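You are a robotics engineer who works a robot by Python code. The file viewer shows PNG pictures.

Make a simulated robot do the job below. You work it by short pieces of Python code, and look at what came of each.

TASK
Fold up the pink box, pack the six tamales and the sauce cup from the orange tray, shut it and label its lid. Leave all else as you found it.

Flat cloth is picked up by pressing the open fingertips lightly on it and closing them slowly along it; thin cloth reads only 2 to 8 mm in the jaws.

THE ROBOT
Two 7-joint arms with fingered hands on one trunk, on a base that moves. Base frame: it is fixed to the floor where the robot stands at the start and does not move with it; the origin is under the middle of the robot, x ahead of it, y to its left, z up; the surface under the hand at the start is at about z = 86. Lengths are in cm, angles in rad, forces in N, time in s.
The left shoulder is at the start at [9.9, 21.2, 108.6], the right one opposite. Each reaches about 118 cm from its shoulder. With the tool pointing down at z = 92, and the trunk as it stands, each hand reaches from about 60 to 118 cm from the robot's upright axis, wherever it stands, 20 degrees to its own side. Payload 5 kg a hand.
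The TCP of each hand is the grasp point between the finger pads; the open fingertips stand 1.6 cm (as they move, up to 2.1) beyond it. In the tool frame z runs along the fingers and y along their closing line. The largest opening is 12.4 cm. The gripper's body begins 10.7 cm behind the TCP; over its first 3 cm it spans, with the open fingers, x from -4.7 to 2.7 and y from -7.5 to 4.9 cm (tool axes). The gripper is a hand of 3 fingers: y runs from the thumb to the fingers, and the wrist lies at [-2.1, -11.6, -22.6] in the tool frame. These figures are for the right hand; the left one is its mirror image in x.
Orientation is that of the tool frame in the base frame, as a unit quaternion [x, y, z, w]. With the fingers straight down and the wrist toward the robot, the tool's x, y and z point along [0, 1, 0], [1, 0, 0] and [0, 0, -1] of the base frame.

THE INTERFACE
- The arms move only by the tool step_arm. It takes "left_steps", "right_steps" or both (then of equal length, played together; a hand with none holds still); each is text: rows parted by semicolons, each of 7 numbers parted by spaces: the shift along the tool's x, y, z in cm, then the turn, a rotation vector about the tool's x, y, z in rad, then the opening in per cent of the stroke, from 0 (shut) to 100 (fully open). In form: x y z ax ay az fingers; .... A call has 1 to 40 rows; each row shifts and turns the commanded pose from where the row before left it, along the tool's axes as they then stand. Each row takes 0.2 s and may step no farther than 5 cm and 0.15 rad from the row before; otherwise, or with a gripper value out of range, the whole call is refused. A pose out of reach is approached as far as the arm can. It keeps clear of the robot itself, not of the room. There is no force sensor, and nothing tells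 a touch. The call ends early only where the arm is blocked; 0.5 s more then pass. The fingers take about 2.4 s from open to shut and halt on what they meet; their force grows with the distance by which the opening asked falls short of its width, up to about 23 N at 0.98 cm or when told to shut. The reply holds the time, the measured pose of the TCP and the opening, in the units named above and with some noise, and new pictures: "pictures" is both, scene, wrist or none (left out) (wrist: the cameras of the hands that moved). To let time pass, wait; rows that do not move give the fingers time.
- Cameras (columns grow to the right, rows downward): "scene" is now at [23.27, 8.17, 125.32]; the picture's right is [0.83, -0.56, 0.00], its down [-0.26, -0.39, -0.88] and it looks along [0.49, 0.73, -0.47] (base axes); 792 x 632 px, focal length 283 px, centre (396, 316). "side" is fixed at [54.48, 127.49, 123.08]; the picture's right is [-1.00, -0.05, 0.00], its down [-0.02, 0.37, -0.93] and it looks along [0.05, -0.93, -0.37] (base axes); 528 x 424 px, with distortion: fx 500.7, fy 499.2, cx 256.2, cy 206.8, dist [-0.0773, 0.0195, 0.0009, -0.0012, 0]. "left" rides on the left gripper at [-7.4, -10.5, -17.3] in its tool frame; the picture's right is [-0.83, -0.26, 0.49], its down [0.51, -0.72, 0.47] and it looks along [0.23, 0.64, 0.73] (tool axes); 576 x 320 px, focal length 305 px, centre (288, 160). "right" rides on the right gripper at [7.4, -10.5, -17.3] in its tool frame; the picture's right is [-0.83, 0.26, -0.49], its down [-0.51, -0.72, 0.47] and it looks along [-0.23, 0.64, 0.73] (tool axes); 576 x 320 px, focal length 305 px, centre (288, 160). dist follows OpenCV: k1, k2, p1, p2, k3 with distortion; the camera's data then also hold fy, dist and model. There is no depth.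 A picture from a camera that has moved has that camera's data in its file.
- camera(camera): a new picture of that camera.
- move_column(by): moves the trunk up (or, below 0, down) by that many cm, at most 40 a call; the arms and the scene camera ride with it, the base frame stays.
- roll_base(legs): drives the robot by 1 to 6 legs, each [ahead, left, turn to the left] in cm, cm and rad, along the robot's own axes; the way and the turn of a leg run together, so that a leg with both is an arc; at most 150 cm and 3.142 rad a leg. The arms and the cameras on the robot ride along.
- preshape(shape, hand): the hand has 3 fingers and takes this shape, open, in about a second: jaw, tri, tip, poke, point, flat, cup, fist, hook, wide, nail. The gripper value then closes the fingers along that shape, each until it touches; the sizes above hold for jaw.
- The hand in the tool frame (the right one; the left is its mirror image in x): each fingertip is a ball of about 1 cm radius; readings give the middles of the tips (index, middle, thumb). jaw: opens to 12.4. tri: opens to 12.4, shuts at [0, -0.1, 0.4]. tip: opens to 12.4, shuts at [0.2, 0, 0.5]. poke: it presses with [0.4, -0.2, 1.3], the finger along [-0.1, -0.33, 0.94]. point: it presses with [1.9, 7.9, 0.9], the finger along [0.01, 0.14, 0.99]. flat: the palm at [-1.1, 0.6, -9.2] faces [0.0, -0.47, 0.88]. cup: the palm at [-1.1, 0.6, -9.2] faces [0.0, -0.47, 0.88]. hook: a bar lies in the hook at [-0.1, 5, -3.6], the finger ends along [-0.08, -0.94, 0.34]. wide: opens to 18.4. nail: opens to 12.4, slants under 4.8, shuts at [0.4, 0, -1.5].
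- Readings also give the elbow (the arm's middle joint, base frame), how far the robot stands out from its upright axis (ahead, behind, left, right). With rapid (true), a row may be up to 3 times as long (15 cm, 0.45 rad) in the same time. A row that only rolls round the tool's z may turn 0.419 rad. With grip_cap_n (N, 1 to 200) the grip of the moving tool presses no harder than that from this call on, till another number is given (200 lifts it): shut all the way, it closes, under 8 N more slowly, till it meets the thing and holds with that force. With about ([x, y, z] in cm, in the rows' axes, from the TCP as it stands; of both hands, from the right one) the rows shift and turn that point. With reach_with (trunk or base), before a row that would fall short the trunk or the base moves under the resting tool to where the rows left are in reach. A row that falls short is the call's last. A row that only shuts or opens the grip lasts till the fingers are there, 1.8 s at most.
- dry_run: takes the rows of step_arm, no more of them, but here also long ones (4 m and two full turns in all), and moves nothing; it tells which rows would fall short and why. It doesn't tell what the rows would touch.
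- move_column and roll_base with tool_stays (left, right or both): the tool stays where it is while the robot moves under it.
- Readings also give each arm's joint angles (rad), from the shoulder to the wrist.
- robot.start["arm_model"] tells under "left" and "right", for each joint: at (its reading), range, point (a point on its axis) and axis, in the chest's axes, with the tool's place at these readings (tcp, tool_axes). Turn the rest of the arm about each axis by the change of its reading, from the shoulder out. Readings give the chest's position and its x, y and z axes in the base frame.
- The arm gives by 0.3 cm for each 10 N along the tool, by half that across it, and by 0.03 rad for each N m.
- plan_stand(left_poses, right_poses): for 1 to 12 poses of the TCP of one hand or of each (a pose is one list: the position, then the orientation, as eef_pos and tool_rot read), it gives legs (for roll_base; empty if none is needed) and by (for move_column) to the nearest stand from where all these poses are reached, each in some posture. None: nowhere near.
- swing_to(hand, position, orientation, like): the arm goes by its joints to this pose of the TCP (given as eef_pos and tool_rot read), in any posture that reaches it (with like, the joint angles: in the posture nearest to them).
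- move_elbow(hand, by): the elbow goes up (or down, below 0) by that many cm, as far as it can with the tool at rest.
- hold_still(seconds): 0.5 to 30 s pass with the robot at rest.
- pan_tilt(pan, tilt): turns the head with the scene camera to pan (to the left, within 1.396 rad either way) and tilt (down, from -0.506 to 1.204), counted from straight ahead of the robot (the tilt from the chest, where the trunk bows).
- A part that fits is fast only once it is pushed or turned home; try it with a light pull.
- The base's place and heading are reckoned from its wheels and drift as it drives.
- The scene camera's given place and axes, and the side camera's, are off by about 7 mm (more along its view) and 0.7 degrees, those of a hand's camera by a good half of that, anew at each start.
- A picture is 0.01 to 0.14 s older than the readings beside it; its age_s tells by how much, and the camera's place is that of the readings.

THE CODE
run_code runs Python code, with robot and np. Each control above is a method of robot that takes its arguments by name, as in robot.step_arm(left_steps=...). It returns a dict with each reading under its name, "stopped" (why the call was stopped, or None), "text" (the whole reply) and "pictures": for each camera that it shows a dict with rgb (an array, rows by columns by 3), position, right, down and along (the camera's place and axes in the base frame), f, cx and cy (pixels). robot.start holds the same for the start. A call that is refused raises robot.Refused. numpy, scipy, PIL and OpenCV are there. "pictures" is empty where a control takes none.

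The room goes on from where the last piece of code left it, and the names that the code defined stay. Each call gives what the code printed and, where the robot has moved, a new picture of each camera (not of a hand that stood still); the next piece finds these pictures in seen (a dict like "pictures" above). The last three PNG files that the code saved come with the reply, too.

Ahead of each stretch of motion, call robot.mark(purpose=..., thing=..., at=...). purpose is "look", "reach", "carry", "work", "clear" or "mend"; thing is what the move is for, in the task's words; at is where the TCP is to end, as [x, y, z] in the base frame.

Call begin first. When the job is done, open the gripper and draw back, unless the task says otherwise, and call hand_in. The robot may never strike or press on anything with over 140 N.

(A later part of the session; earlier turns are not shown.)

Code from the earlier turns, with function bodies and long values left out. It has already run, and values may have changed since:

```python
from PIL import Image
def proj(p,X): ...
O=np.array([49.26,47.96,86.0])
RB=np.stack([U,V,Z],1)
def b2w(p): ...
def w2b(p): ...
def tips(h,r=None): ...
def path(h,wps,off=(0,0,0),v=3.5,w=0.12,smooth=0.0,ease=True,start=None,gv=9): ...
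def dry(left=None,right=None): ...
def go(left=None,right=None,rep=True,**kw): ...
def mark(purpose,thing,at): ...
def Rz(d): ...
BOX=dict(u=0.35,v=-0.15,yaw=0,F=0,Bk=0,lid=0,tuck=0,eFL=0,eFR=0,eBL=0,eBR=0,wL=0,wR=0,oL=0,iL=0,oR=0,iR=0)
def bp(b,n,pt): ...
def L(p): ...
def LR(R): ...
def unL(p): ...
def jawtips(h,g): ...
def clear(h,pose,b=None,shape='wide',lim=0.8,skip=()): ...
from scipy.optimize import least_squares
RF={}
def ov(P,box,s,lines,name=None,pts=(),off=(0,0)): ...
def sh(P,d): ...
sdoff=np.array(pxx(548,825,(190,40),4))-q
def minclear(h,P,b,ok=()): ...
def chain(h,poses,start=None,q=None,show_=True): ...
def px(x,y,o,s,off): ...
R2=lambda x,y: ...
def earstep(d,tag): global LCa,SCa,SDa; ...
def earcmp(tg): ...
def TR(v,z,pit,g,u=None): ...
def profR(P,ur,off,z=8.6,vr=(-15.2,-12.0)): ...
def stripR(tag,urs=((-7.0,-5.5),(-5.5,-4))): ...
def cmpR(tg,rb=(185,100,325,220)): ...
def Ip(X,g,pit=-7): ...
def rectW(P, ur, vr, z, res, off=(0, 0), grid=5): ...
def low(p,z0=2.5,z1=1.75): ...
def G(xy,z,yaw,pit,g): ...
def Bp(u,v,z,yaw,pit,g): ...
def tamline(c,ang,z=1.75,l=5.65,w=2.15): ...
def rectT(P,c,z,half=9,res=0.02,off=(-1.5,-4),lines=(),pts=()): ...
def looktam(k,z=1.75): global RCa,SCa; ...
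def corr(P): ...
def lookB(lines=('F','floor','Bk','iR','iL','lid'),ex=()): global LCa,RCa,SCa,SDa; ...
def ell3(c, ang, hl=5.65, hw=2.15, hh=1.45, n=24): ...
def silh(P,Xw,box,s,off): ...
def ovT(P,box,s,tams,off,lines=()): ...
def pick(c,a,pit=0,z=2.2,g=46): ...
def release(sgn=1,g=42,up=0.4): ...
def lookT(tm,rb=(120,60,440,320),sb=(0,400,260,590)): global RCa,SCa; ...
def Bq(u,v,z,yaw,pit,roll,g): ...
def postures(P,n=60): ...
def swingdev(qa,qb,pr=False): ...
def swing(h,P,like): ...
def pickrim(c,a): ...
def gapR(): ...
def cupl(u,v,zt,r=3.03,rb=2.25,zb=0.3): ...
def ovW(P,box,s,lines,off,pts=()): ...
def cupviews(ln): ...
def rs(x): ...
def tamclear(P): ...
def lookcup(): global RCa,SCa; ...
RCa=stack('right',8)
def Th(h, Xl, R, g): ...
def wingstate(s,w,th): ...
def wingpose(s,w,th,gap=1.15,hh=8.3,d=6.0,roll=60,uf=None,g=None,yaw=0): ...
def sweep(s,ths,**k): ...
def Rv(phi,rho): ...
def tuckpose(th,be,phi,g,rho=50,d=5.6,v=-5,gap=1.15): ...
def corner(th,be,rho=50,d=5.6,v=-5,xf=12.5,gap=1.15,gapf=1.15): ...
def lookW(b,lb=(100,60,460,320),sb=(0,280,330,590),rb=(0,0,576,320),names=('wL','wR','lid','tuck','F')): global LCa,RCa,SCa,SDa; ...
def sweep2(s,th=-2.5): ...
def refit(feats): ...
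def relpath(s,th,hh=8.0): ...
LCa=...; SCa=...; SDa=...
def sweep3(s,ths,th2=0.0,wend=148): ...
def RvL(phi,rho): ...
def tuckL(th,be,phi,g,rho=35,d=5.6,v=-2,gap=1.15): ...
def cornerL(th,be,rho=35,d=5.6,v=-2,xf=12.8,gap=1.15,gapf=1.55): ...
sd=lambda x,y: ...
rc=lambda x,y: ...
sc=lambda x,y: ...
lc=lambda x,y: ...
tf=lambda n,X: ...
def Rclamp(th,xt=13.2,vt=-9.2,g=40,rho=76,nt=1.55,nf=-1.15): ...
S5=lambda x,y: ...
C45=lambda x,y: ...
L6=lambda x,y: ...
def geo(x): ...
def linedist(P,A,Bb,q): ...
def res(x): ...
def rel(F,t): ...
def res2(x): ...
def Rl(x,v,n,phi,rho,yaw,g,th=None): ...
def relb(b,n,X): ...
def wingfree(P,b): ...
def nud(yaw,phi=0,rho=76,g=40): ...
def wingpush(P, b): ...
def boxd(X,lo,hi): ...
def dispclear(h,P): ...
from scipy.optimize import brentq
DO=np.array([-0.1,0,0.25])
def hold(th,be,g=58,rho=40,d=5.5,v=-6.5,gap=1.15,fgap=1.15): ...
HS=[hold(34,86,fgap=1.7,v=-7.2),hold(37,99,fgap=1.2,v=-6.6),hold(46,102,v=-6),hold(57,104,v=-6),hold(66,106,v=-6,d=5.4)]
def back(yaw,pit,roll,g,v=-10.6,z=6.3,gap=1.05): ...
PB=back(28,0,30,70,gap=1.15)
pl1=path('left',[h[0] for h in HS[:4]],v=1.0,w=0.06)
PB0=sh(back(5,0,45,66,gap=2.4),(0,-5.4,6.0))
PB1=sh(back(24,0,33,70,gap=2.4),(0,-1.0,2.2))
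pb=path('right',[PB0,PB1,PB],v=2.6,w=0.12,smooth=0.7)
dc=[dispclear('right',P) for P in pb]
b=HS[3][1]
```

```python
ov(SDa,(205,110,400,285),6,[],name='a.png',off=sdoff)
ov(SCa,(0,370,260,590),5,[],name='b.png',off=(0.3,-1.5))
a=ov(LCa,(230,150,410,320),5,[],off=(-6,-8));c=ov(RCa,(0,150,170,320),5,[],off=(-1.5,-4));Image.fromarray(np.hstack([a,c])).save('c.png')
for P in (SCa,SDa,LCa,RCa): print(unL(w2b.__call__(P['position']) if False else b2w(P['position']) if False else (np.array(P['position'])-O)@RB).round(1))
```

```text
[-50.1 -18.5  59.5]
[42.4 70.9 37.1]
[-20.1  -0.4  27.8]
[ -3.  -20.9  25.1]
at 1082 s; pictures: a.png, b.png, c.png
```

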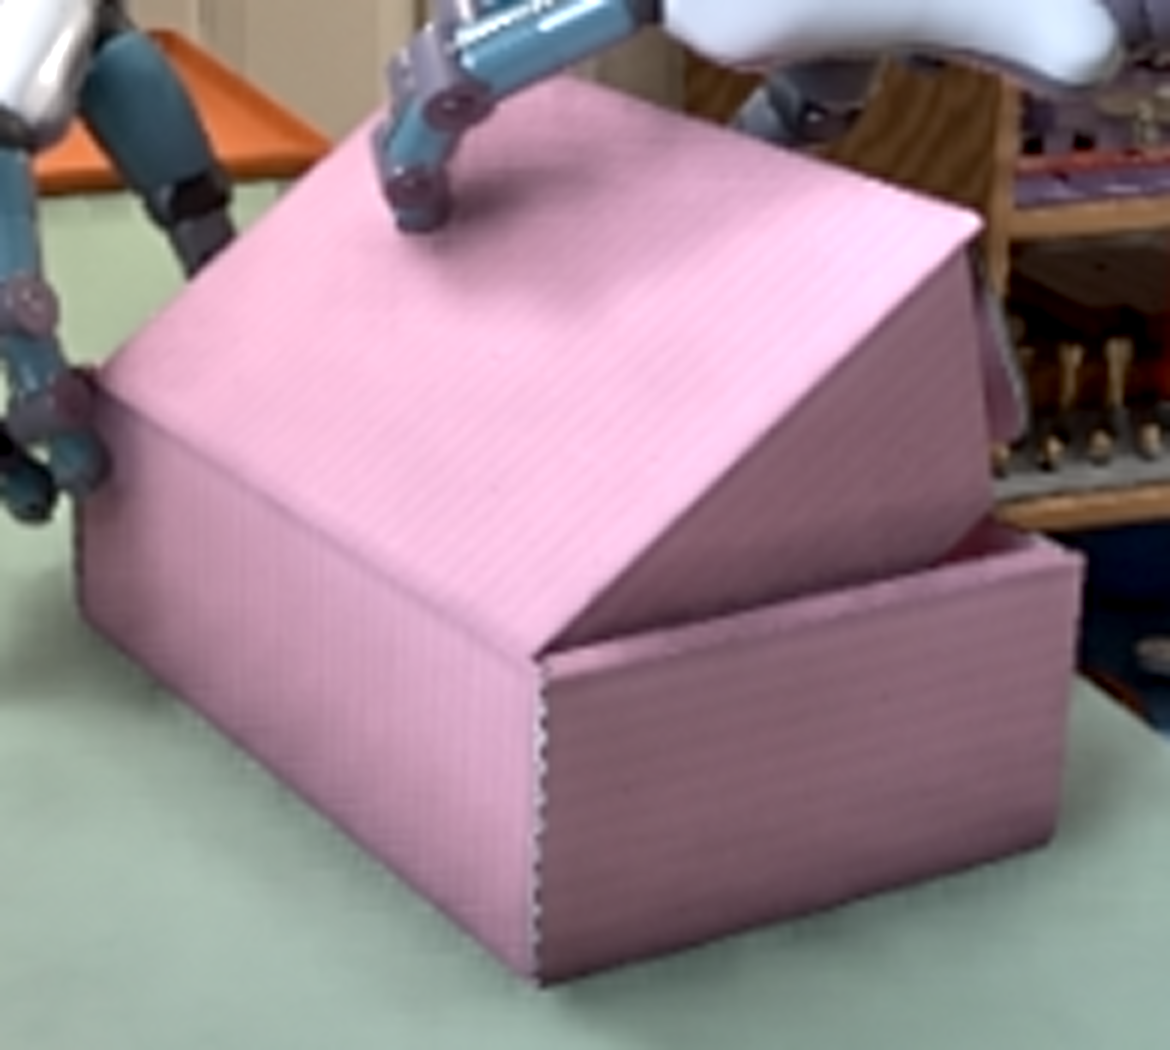

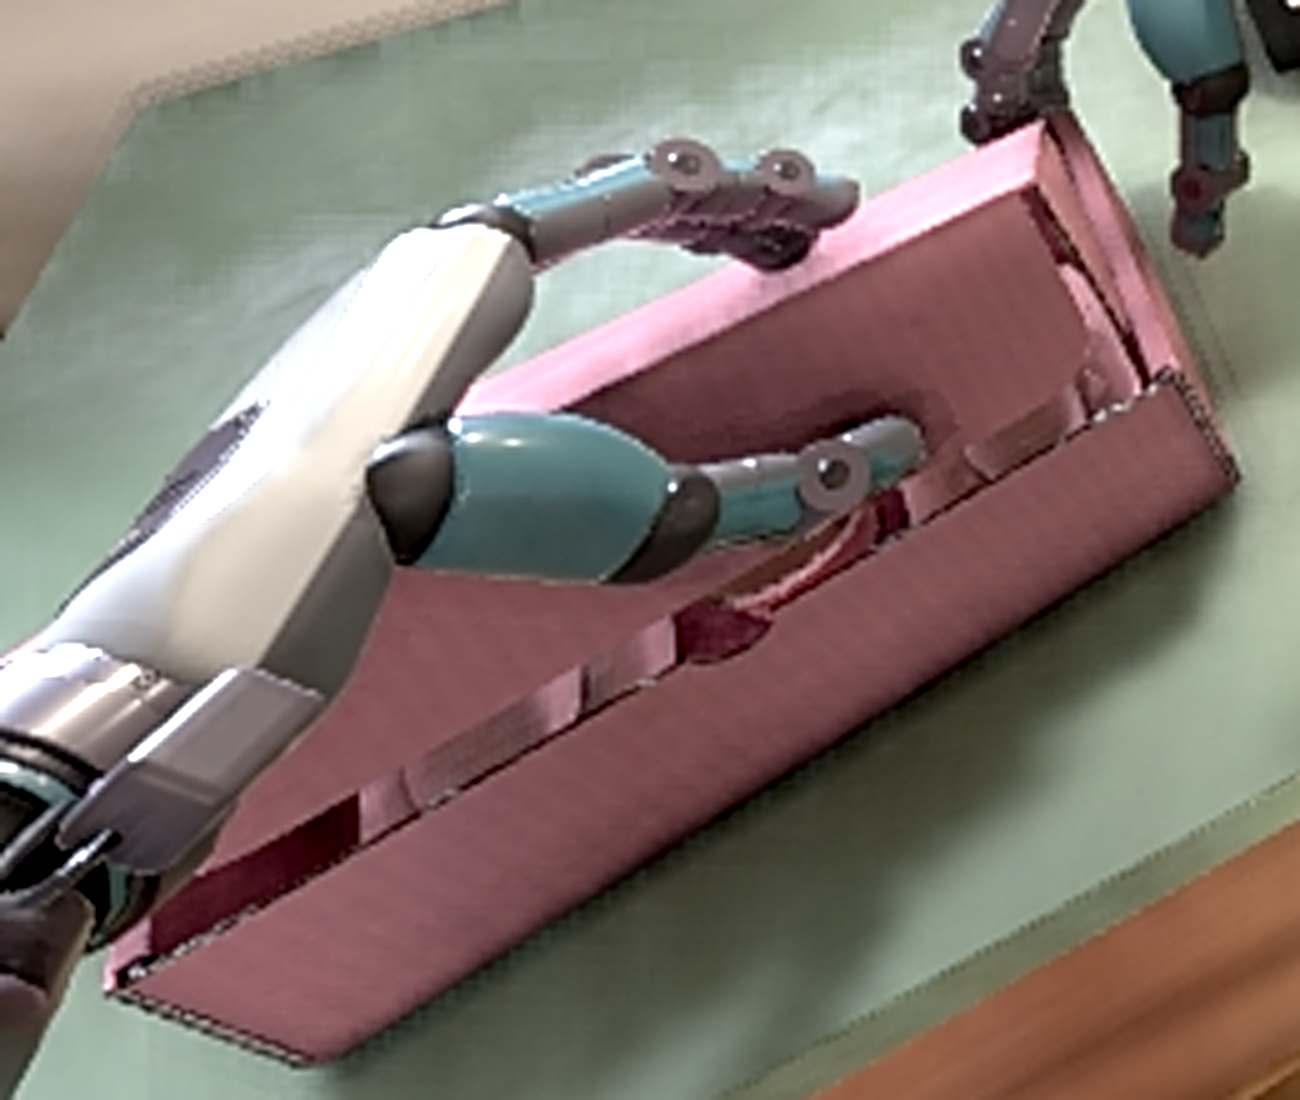

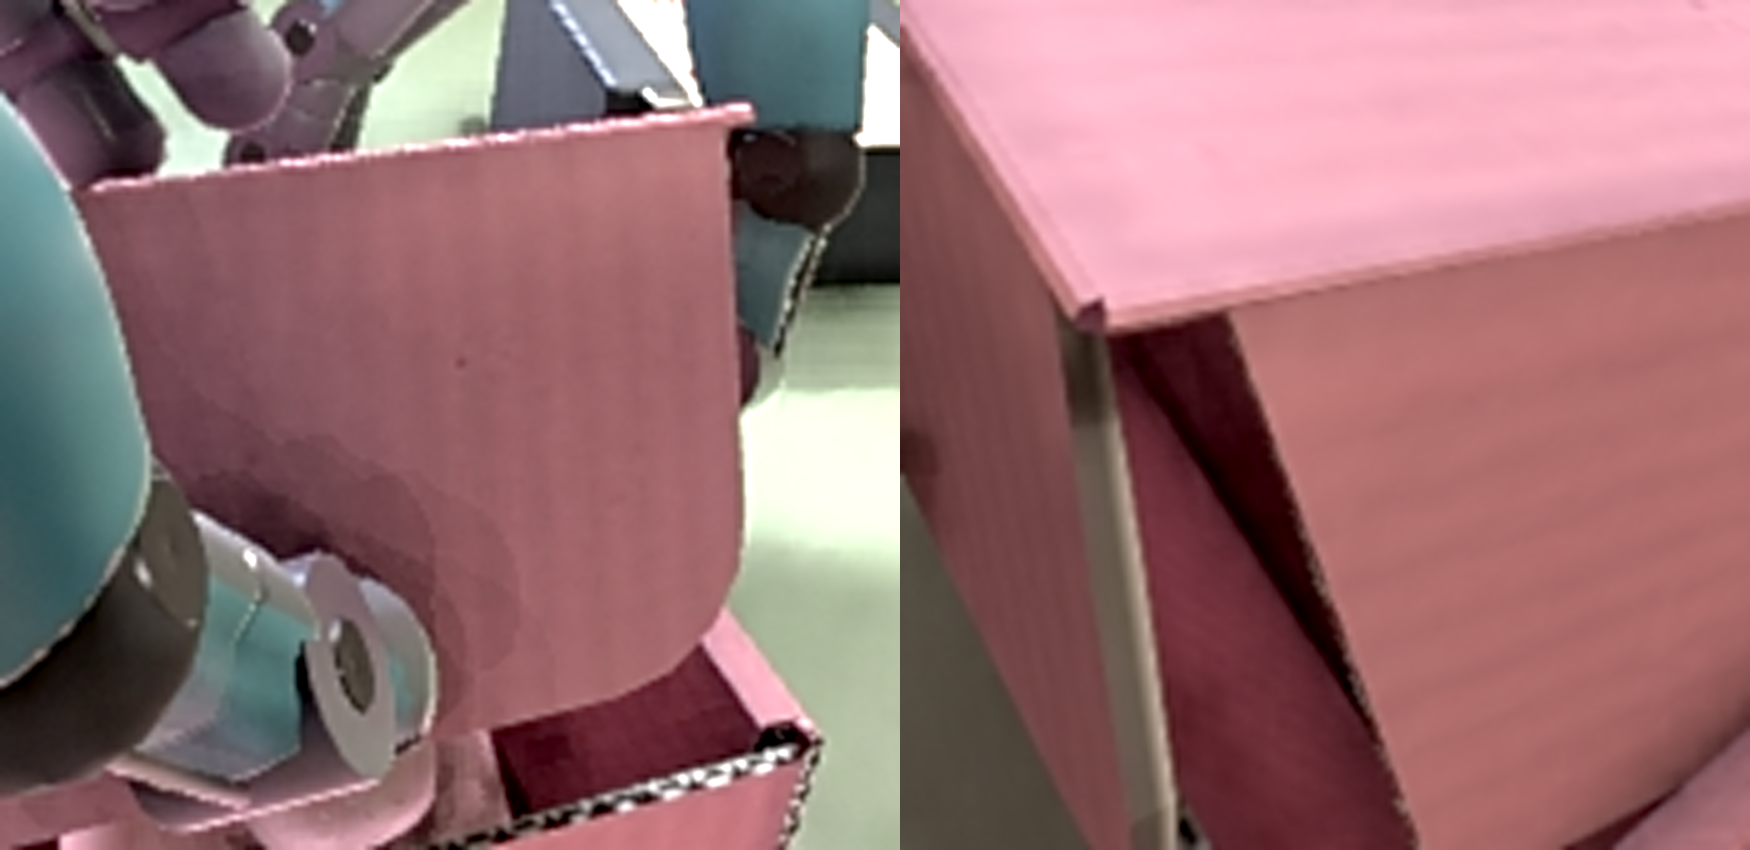

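```python
S6=lambda x,y:px(x,y,(205,110),6,sdoff);C5=lambda x,y:px(x,y,(0,370),5,(0.3,-1.5));L5=lambda x,y:px(x,y,(230,150),5,(-6,-8));R5=lambda x,y:px(x-900,y,(0,150),5,(-1.5,-4))
def geo2(x):
    u,v,yaw,th,be,Ll,Lt,hz=x[:8];R=Rz(yaw);o=np.array([u,v,0])
    h=np.array([8.2,0,hz]);a=np.radians(th);e1=np.array([-np.sin(a),0,np.cos(a)]);n1=np.array([-np.cos(a),0,-np.sin(a)])
    c=np.radians(th+be);e2=np.array([-np.sin(c),0,np.cos(c)]);n2=np.array([-np.cos(c),0,-np.sin(c)]);V=np.array([0,1.,0])
    return (lambda p:o+R@np.array(p,float)),(lambda s,vv,n=0:o+R@(h+s*e1+vv*V+n*n1)),(lambda s,vv,n=0:o+R@(h+Ll*e1+s*e2+vv*V+n*n2))
tL,tR=tips('left'),tips('right')
def res3(x):
    B,Li,Tu=geo2(x);Ll,Lt,hz=x[5:8];oS,oC,oL,oR=x[8:10],x[10:12],x[12:14],x[14:16];wt=x[16];r=[]
    pt=lambda P,o,X,q,w=1:r.extend(w*(proj(P,b2w(X))+o-np.array(q)))
    ln=lambda P,o,A,Bb,q,w=1:r.append(w*linedist(P,A,Bb,np.array(q)-o))
    for X,q in ((B((8.35,13.9,0)),(542,988)),(B((8.35,13.9,wt)),(545,668)),(B((8.35,-13.9,0)),(82,615)),(B((-8.35,13.9,wt)),(1083,555)),(B((-8.35,13.9,0)),(1055,838)),(Li(Ll+0.05,12.7,-0.1),(983,220))): pt(SDa,oS,X,S6(*q))
    for q in ((992,295),(1020,400)): ln(SDa,oS,Tu(0,12.3),Tu(5,12.3),S6(*q))
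    for q in ((200,440),(450,595)): ln(SDa,oS,Li(0,10,-0.15),Li(0,-10,-0.15),S6(*q),0.5)
    for X,q in ((B((-8.35,13.9,wt)),(105,990)),(B((-8.35,13.9,0)),(317,1062)),(B((-8.35,-13.9,wt)),(1178,372)),(B((-8.35,-13.9,0)),(1240,478)),(Li(Ll+0.05,-12.7,-0.1),(1038,182))): pt(SCa,oC,X,C5(*q))
    for q in ((570,407),(800,295)): ln(SCa,oC,Li(Ll+0.1,10,-0.1),Li(Ll+0.1,-10,-0.1),C5(*q))
    for q in ((200,877),(355,793),(690,597)): ln(SCa,oC,Tu(Lt,10,-0.15),Tu(Lt,-10,-0.15),C5(*q))
    pt(LCa,oL,Li(Ll+0.05,-12.7,-0.1),L5(750,108),0.5);pt(LCa,oL,B((-8.35,-13.9,wt)),L5(820,740),0.5)
    ln(LCa,oL,Li(Ll,10,-0.15),Li(Ll,-10,-0.15),L5(100,183),0.5)
    for q in ((495,730),(600,703)): ln(LCa,oL,Tu(Lt,10,-0.15),Tu(Lt,-10,-0.15),L5(*q),0.5)
    ln(LCa,oL,B((-8.2,10,wt)),B((-8.2,-10,wt)),L5(520,828),0.5)
    pt(RCa,oR,Li(Ll,-12.6,-0.1),R5(1100,310),0.4);pt(RCa,oR,B((8.35,-13.9,wt)),rc(648,347),0.4)
    for q in ((1060,340),(1130,820)): ln(RCa,oR,Tu(0,-12.3,-0.15),Tu(5,-12.3,-0.15),R5(*q),0.4)
    for q in ((12,435),(112,640)): ln(RF['R33'],oR,B((-8.2,-10,wt)),B((-8.2,0,wt)),rc(*q),0.4)
    return np.r_[r,0.3*x[8:12],0.12*x[12:16],5*(rel(Li,tL[1])[2]+1.2),5*(rel(Tu,tL[2])[2]+1.2),3*(wt-8.5)]
s=least_squares(res3,[BOX['u'],BOX['v'],BOX['yaw'],56,104,16.1,7.6,8.5]+[0]*8+[8.5]);print(s.x.round(2));print(s.fun.round(1))
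B_f,Li_f,Tu_f=geo2(s.x);x=s.x
tip=(Tu_f(x[6],0,-0.15)-np.array([x[0],x[1],0]))@Rz(x[2]);print('tip',tip.round(2),'radius',np.hypot(tip[0]-8.2,tip[2]-x[7]).round(2))
print(rel(Tu_f,tL[2]).round(2),rel(Li_f,tL[1]).round(2),((tR[0]-np.array([x[0],x[1],0]))@Rz(x[2])).round(2))
```

```text
[  2.97  -3.94  11.74  55.33 100.19  16.07   7.58   8.25   3.17  -1.67   0.97  -0.5    5.82   2.29   1.21   3.09   8.38]
[-1.4 -1.3 -0.6  0.9  2.3 -1.2 -0.1  0.2  0.   0.2 -0.6  1.2 -0.2  0.6 -0.1  1.   0.6  0.7  0.1  2.   0.2 -1.1  1.2 -0.2 -2.  -0.9  0.7  0.9 -0.6  0.2 -0.7
 -0.3  0.9  0.6 -0.  -1.2  0.5  0.4  1.4 -0.   0.2  1.  -0.6 -0.7 -0.2  1.1 -0.8  0.9 -0.5  0.3 -0.2  0.7  0.3  0.1  0.4  1.6 -0.9 -0.4]
tip [-8.3  -0.   10.55] radius 16.66
[ 5.88 -6.03 -1.37] [10.16 -4.99 -0.88] [  8.9  -10.7    6.47]
at 1082 s; pictures: none, as the robot has not moved
```

```python
H5=hold(58.5,108,v=-6,d=5.3);H6=hold(62.5,109,v=-6,d=5.2)
print(H5[2],H6[2],clear('left',H6[3],H6[1],shape='jaw',lim=1.5))
mark('work','lid and tuck flap',H6[0][0])
go(left=path('left',[H5[0],H6[0]],v=0.6,w=0.05))
b=H6[1];print([relb(b,'tuck',tips('left')[2]).round(2),relb(b,'lid',tips('left')[1]).round(2)])
lookW(dict(b,lid=61,tuck=105),lb=(150,0,576,320))
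ov(SDa,(205,110,400,285),6,[],name='a.png',off=sdoff)
ov(SCa,(0,370,260,590),5,[],name='b.png',off=(0.3,-1.5))
a=ov(LCa,(230,150,410,320),5,[],off=(-6,-8));c=ov(RCa,(0,150,170,320),5,[],off=(-1.5,-4));Image.fromarray(np.hstack([a,c])).save('c.png')
```

```text
19.88945416332558 22.986176151734533 {'f0-lid': 0.98, 'f1-lid': 0.01, 'th1-tuck': 1.02, 'th2-F': 1.42, 'th2-tuck': 0.01}
left tcp [ -0.13 -10.54  13.29] err [-0.07  0.    0.07] rot err [-0.15 -0.02 -0.19] w 7.19 elbow [-52.  30.  12.] q [ 0.44  0.89 -0.28  2.34  0.36 -0.76  1.24]
   tips [[4.08, -10.79, 15.25], [4.37, -8.86, 13.81], [-4.2, -11.64, 11.16]]
[array([ 4.94, -6.03, -1.39]), array([ 9.01, -4.94, -1.36])]
L [[0.19, -6.78, 15.25], [0.84, -4.94, 13.81], [-8.1, -6.03, 11.16]] [[-0.93, 4.53, 0.51], [1.49, 4.56, 0.53], [-0.03, -4.7, 0.45]] 
R [[9.43, -10.42, 6.47], [10.45, -12.33, 5.21], [0.37, -16.2, 6.09]] [[0.93, 5.32, 0.52], [-1.57, 5.32, 0.51], [0.0, -5.4, 0.35]]
at 1083 s; pictures: scene, left, side, a.png, b.png, c.png
```

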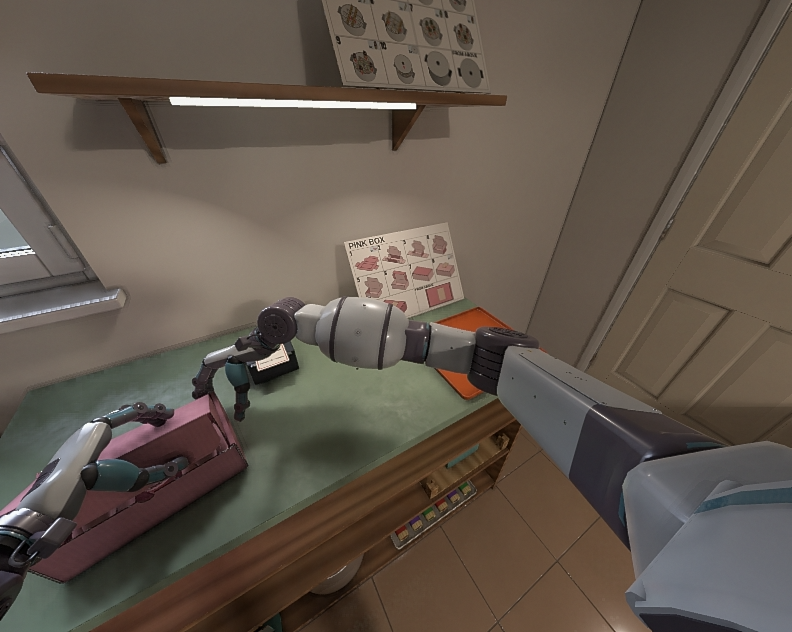

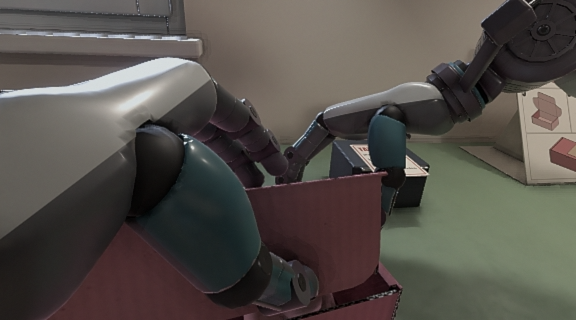

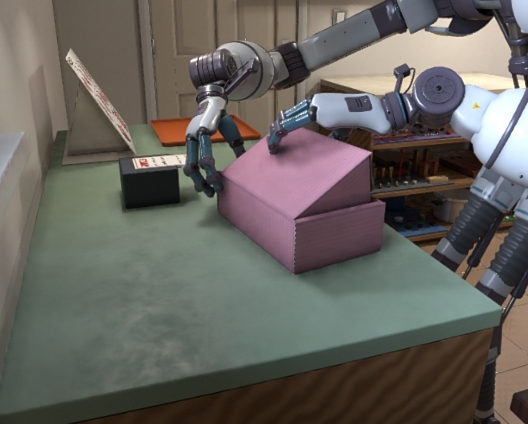

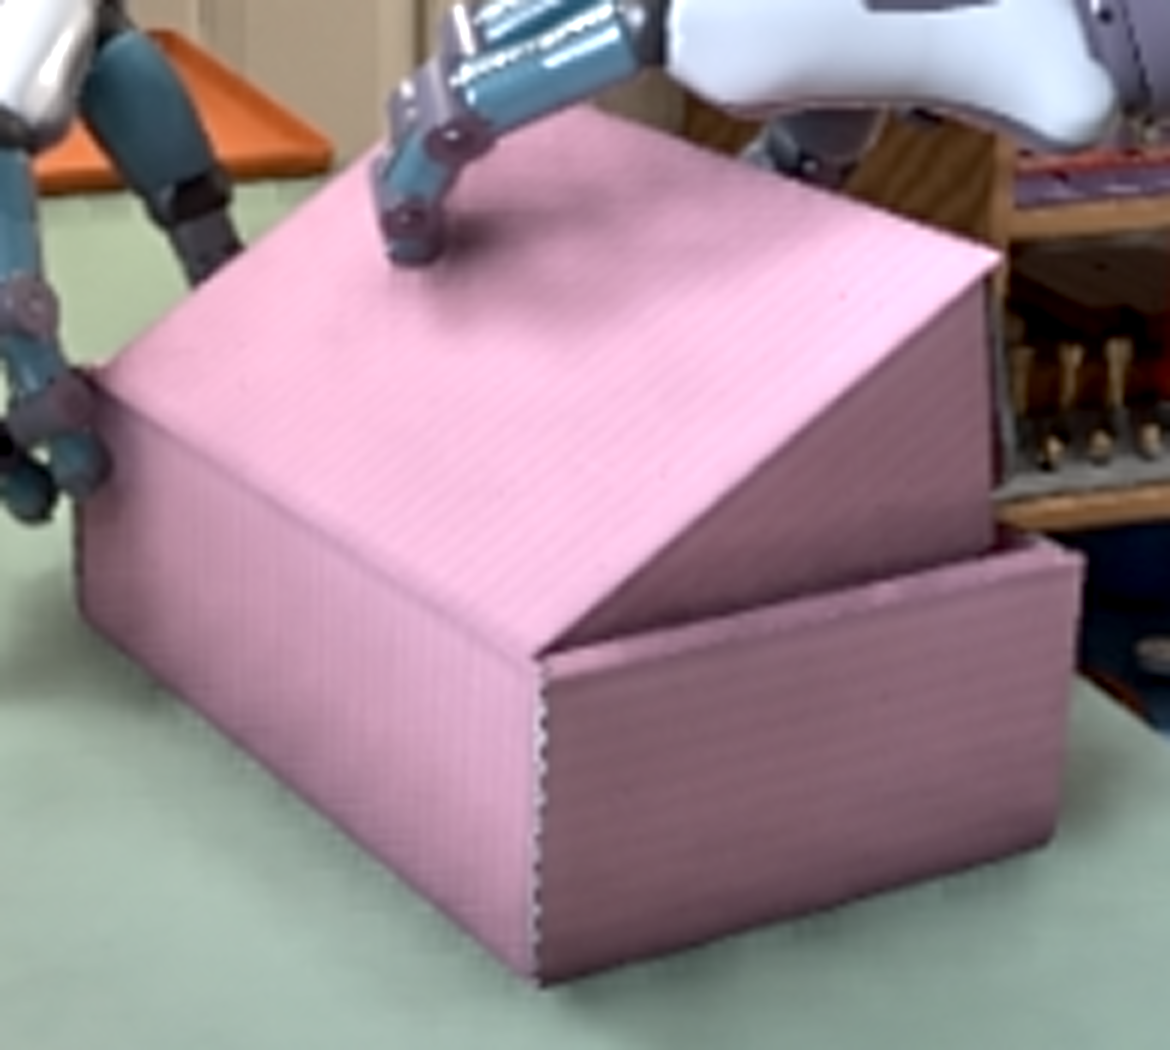

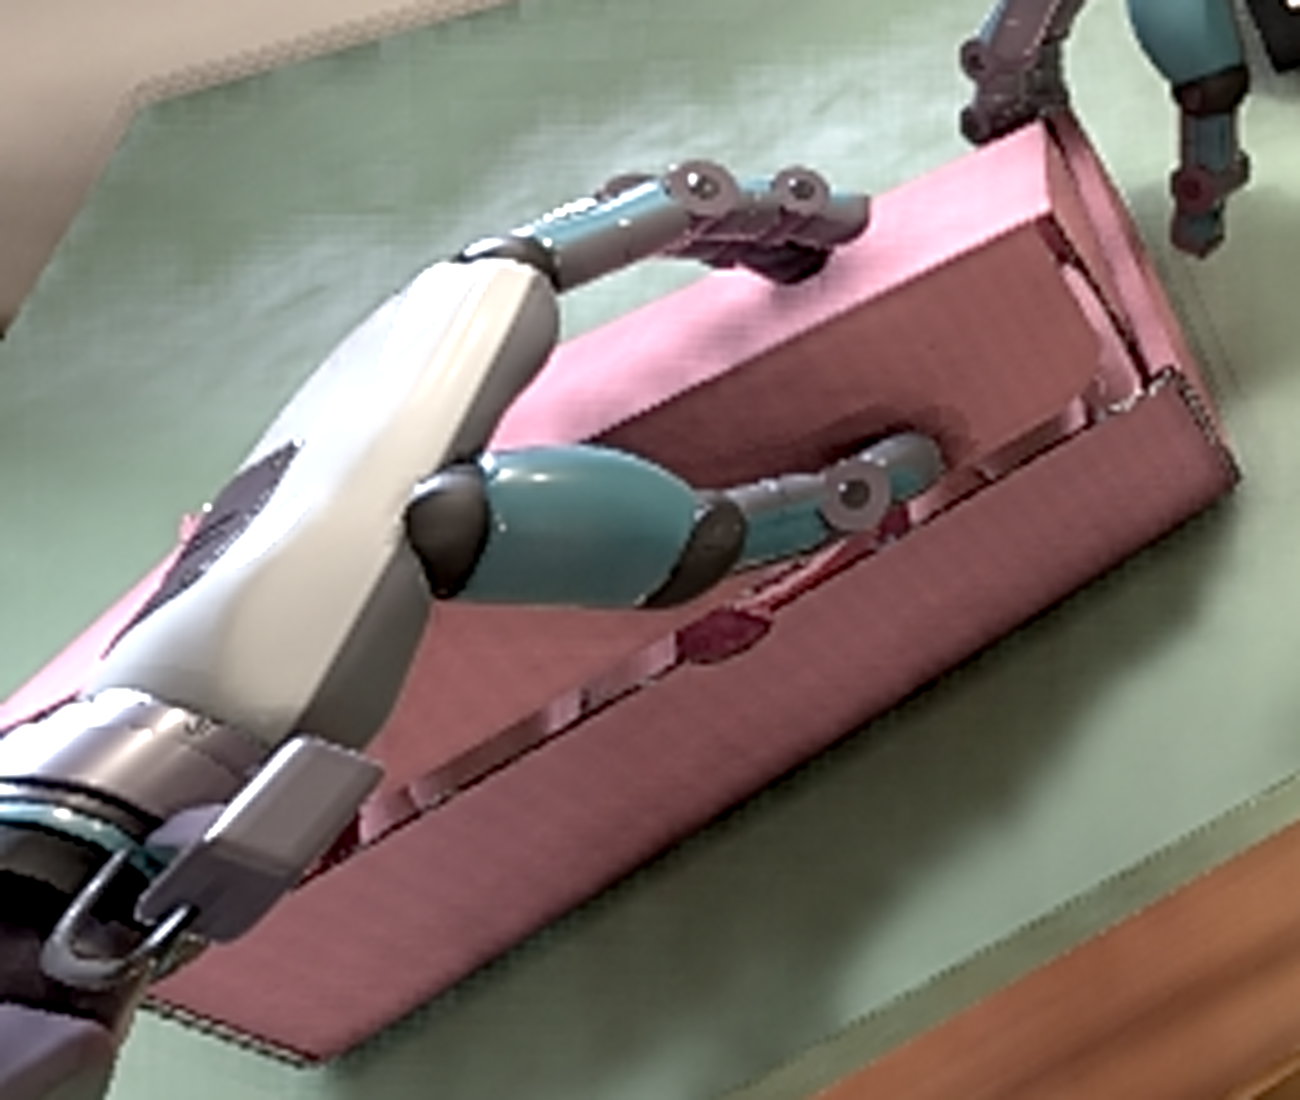

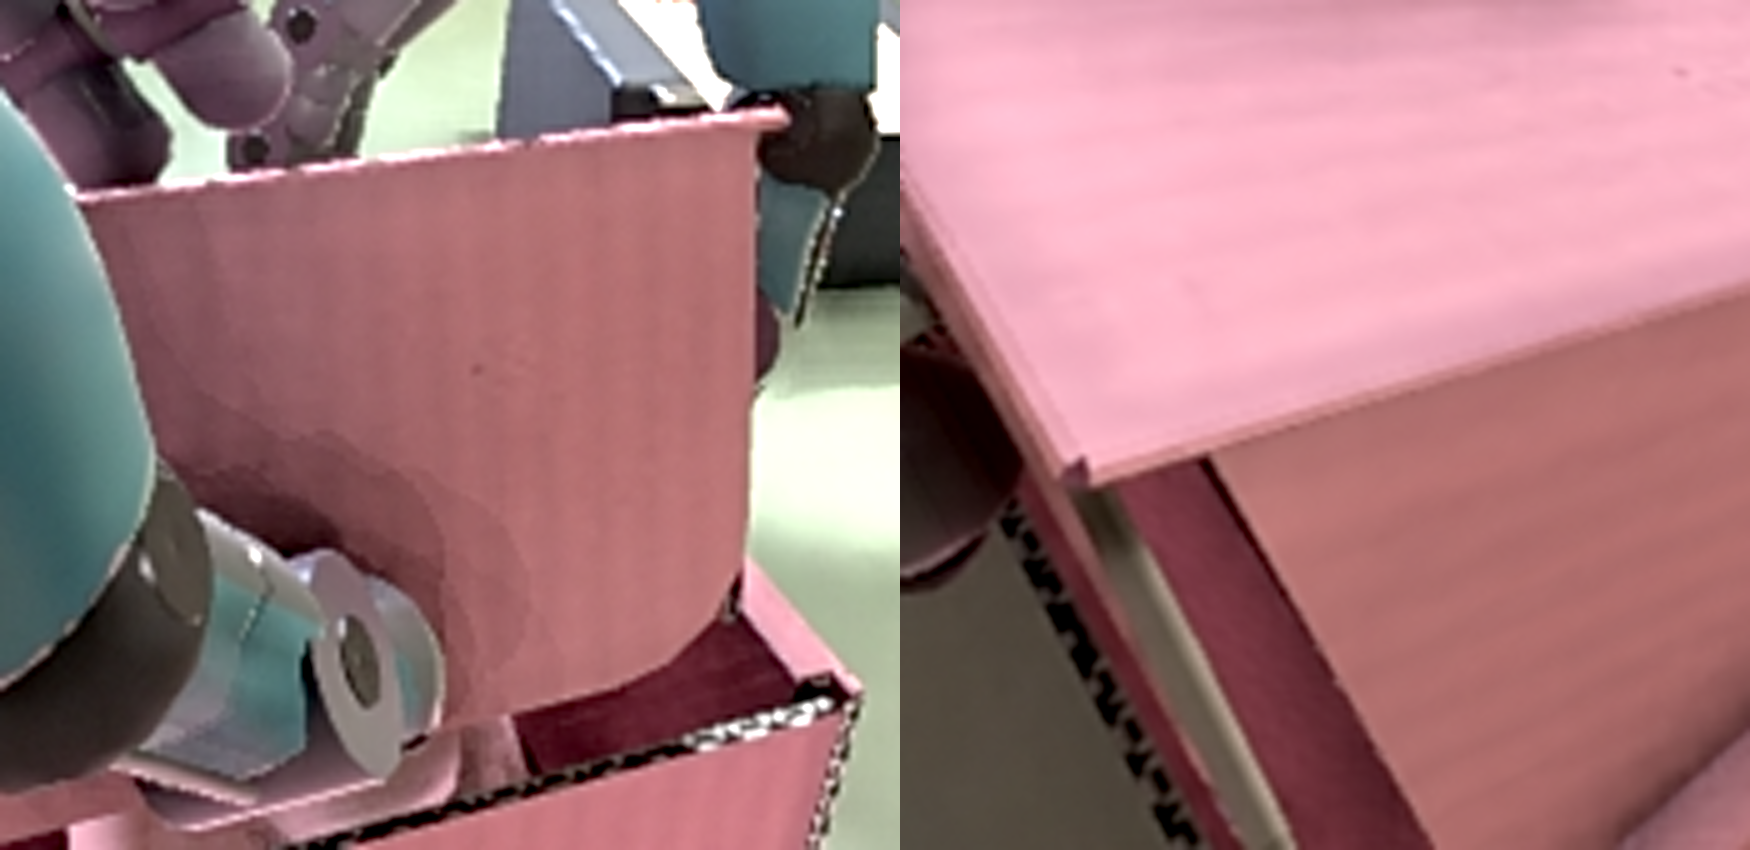

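```python
H7=hold(68.5,107.5,v=-6,d=4.9)
def fing(th,phi,x=9.1,v=-4.9,g=58,rho=40,n=-1.15):
    b=dict(BOX,lid=th);X=unL(bp(b,'lid',(x,v,n)))+DO;R=LR(RvL(phi,rho));return [L(X)-R@jawtips('left',g)[1],R,g]
def bstate(th):
    f=lambda be:unL(bp(dict(BOX,lid=th,tuck=be),'tuck',(7.58,0,-0.15)))[0]+8.05
    return dict(BOX,lid=th,tuck=brentq(f,60,130))
print(H7[2],clear('left',H7[3],H7[1],shape='jaw',lim=1.5),relb(H7[1],'lid',H7[3][0]+H7[3][1]@jawtips('left',58)[1]))
FS=[(73,20,8.9),(82,8,9.1),(90,0,9.3),(94.5,-3,9.3)]
for (th,ph,x),c in zip(FS,chain('left',[fing(th,ph,x) for th,ph,x in FS],start=H7[0])):
    P=fing(th,ph,x);print(th,bstate(th)['tuck'],unL(P[0]+P[1]@jawtips('left',58)[2]).round(1),clear('left',sh(P,-DO),bstate(th),shape='jaw',lim=1.5),c[:3])
```

```text
26.70361564507415 {'f0-lid': 1.03, 'f1-lid': 0.01, 'th1-F': 1.34, 'th1-tuck': 1.0, 'th2-F': 0.06, 'th2-tuck': 0.01} [ 8.67 -4.88 -1.15]
73 100.9419612032105 [-9.1 -6.  10.3] {'f0-lid': 1.23, 'f1-lid': 0.01, 'th1-tuck': 1.32, 'th2-F': 0.69, 'th2-tuck': 0.44} (np.float64(0.16), np.float64(0.0), [0.43, 0.89, -0.29, 2.35, 0.38, -0.79, 1.25])
82 96.06611694280637 [-10.   -6.   10.9] {'f0-lid': 1.47, 'f1-lid': 0.01, 'th2-lid': 1.28, 'th2-tuck': 1.16} (np.float64(0.17), np.float64(0.0), [0.54, 0.93, -0.33, 2.33, 0.61, -0.94, 1.28])
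90 89.2439983692025 [-10.4  -6.   10.9] {'f1-lid': 0.01} (np.float64(0.21), np.float64(0.0), [0.6, 0.94, -0.35, 2.3, 0.75, -1.03, 1.29])
94.5 84.37100521972943 [-10.4  -6.   10.7] {'f1-lid': 0.01} (np.float64(0.23), np.float64(0.0), [0.62, 0.94, -0.36, 2.28, 0.8, -1.06, 1.29])
at 1083 s; pictures: none, as the robot has not moved
```

```python
H7=hold(68,108,v=-6,d=4.75)
P82=fing(82,8,9.1)
mark('work','lid of the pink box',P82[0])
go(left=path('left',[H7[0],fing(73,20,8.9),P82],v=0.6,w=0.06))
lookW(bstate(80.5),lb=(150,0,576,320))
```

```text
left tcp [ -1.59 -10.78  11.96] err [0.08 0.1  0.12] rot err [-0.03 -0.52 -0.01] w 7.0 elbow [-50.  32.  13.] q [ 0.53  0.93 -0.32  2.34  0.6  -0.94  1.28]
   tips [[2.98, -10.95, 12.84], [2.51, -9.13, 11.13], [-6.04, -11.96, 10.94]]
L [[-0.92, -6.73, 12.84], [-1.03, -4.85, 11.13], [-9.97, -6.0, 10.94]] [[-0.93, 4.53, 0.51], [1.58, 4.17, 0.58], [-0.03, -4.7, 0.45]] 
R [[9.53, -10.26, 6.41], [10.54, -12.17, 5.15], [0.46, -16.04, 6.03]] [[0.93, 5.32, 0.52], [-1.57, 5.32, 0.51], [0.0, -5.4, 0.35]]
at 1085 s; pictures: scene, left, side, a.png, b.png, c.png
```

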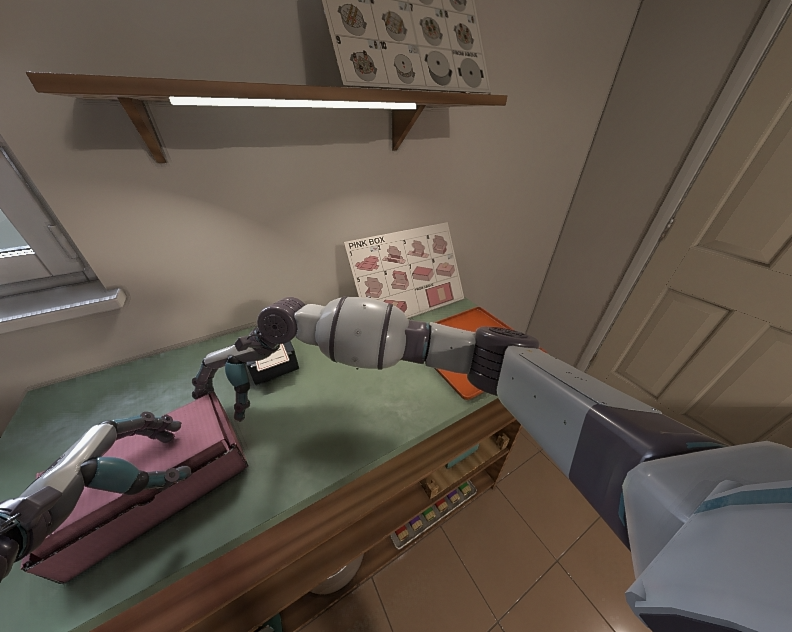

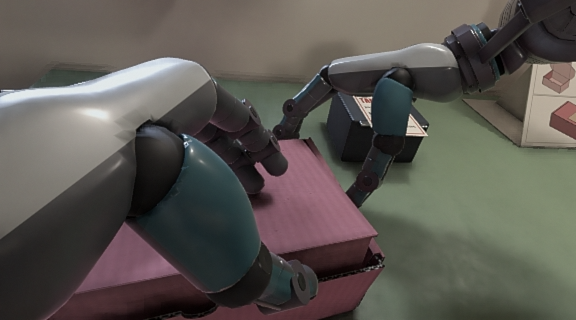

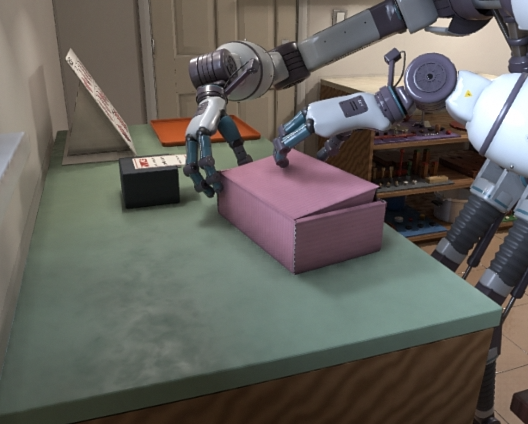

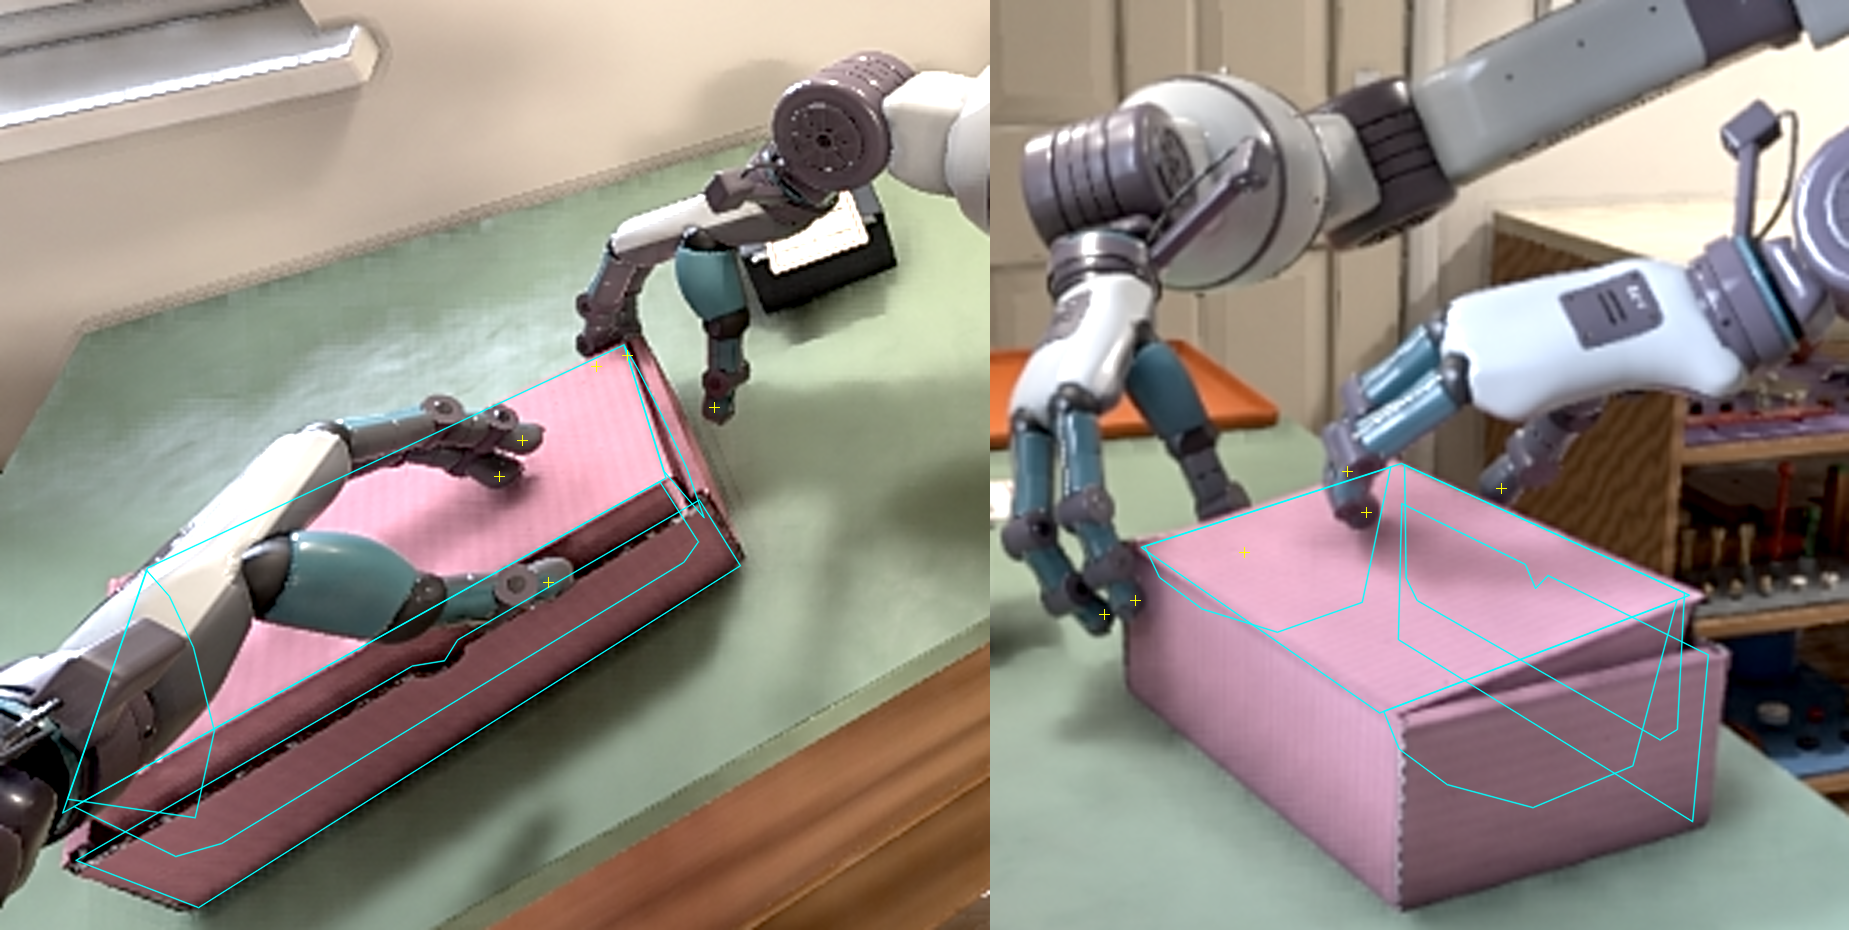

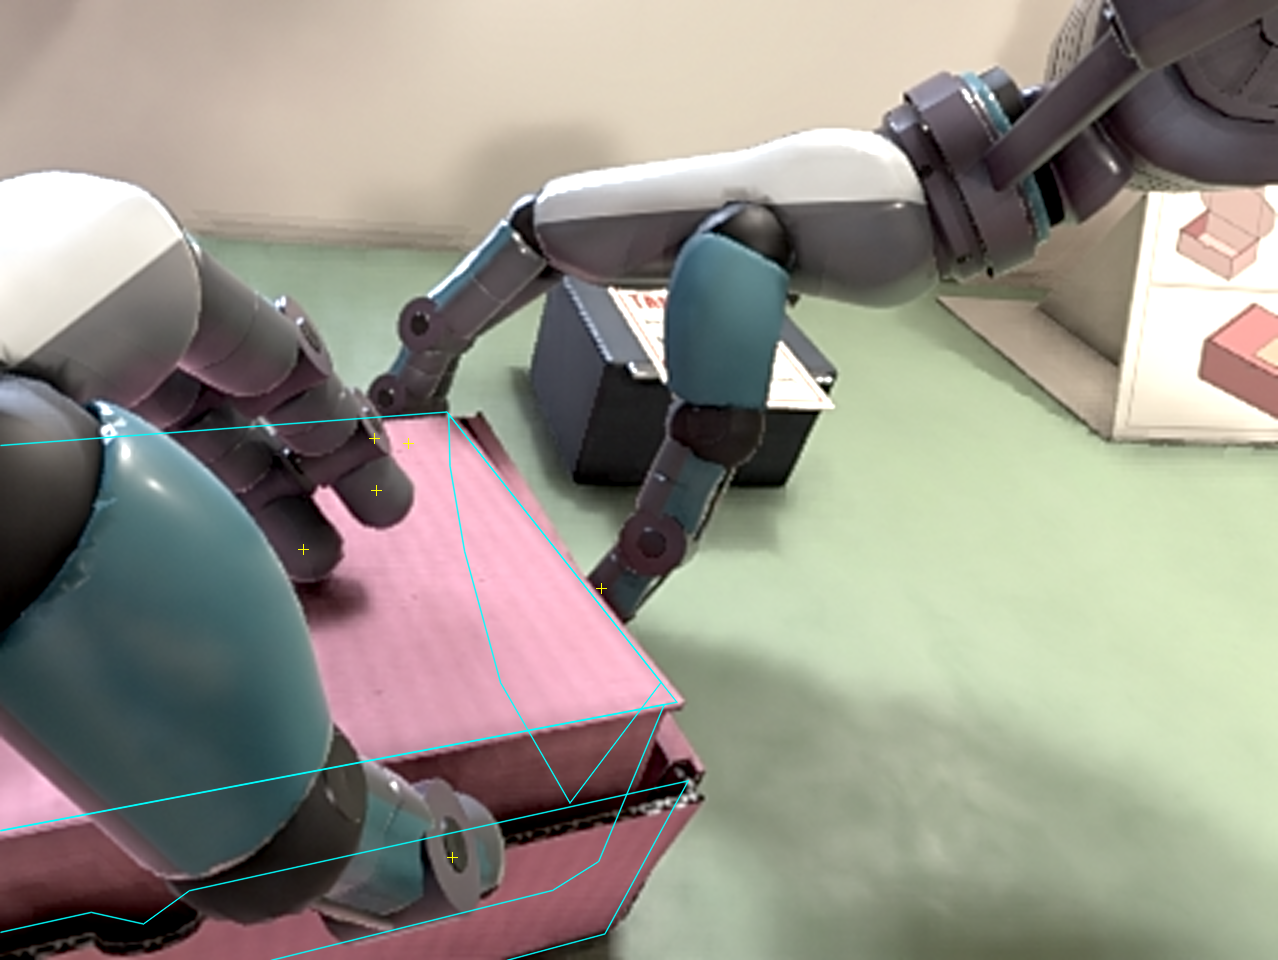

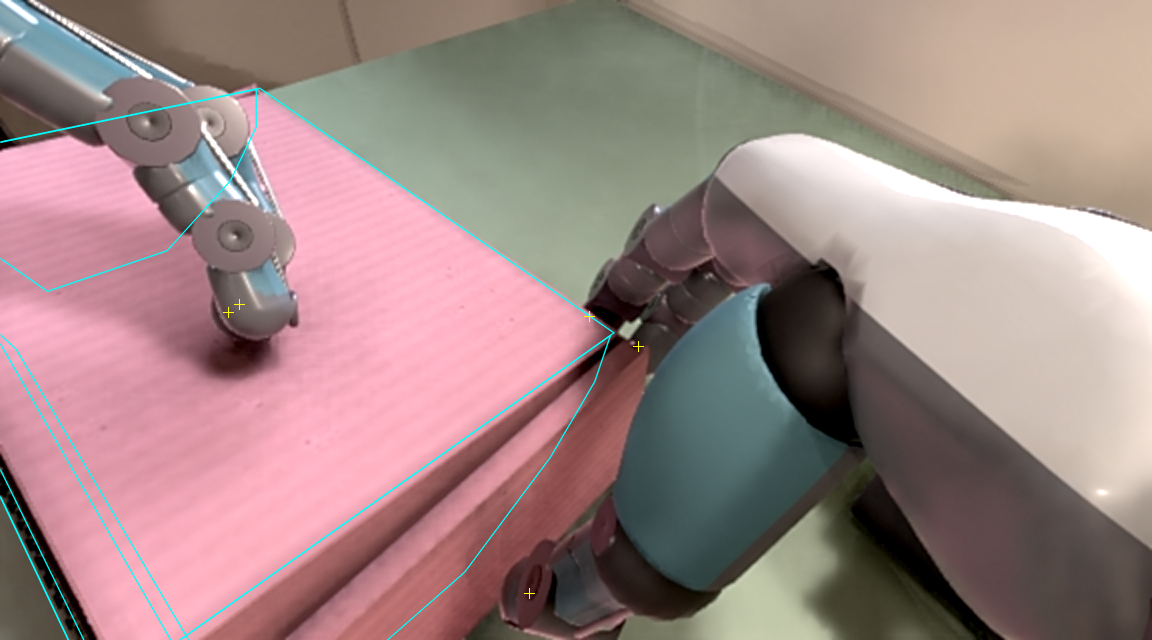

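```python
P94=fing(94.5,-3,9.3)
mark('work','lid of the pink box',P94[0])
go(left=path('left',[fing(90,0,9.3),P94],v=0.5,w=0.06))
lookW(bstate(90),lb=(150,0,576,320))
```

```text
left tcp [ -1.92 -10.78  11.05] err [0.02 0.15 0.32] rot err [ 0.05 -0.81  0.12] w 7.26 elbow [-47.  32.  15.] q [ 0.62  0.95 -0.36  2.29  0.78 -1.04  1.3 ]
   tips [[2.73, -10.92, 11.09], [2.46, -9.02, 9.52], [-6.49, -11.99, 10.91]]
L [[-1.17, -6.65, 11.09], [-1.06, -4.74, 9.52], [-10.41, -5.94, 10.91]] [[-0.93, 4.53, 0.51], [1.54, 4.7, 0.47], [-0.03, -4.7, 0.45]] 
R [[9.52, -10.26, 6.39], [10.53, -12.17, 5.13], [0.45, -16.04, 6.01]] [[0.93, 5.32, 0.52], [-1.57, 5.32, 0.51], [0.0, -5.4, 0.35]]
at 1087 s; pictures: scene, left, side, a.png, b.png, c.png
```

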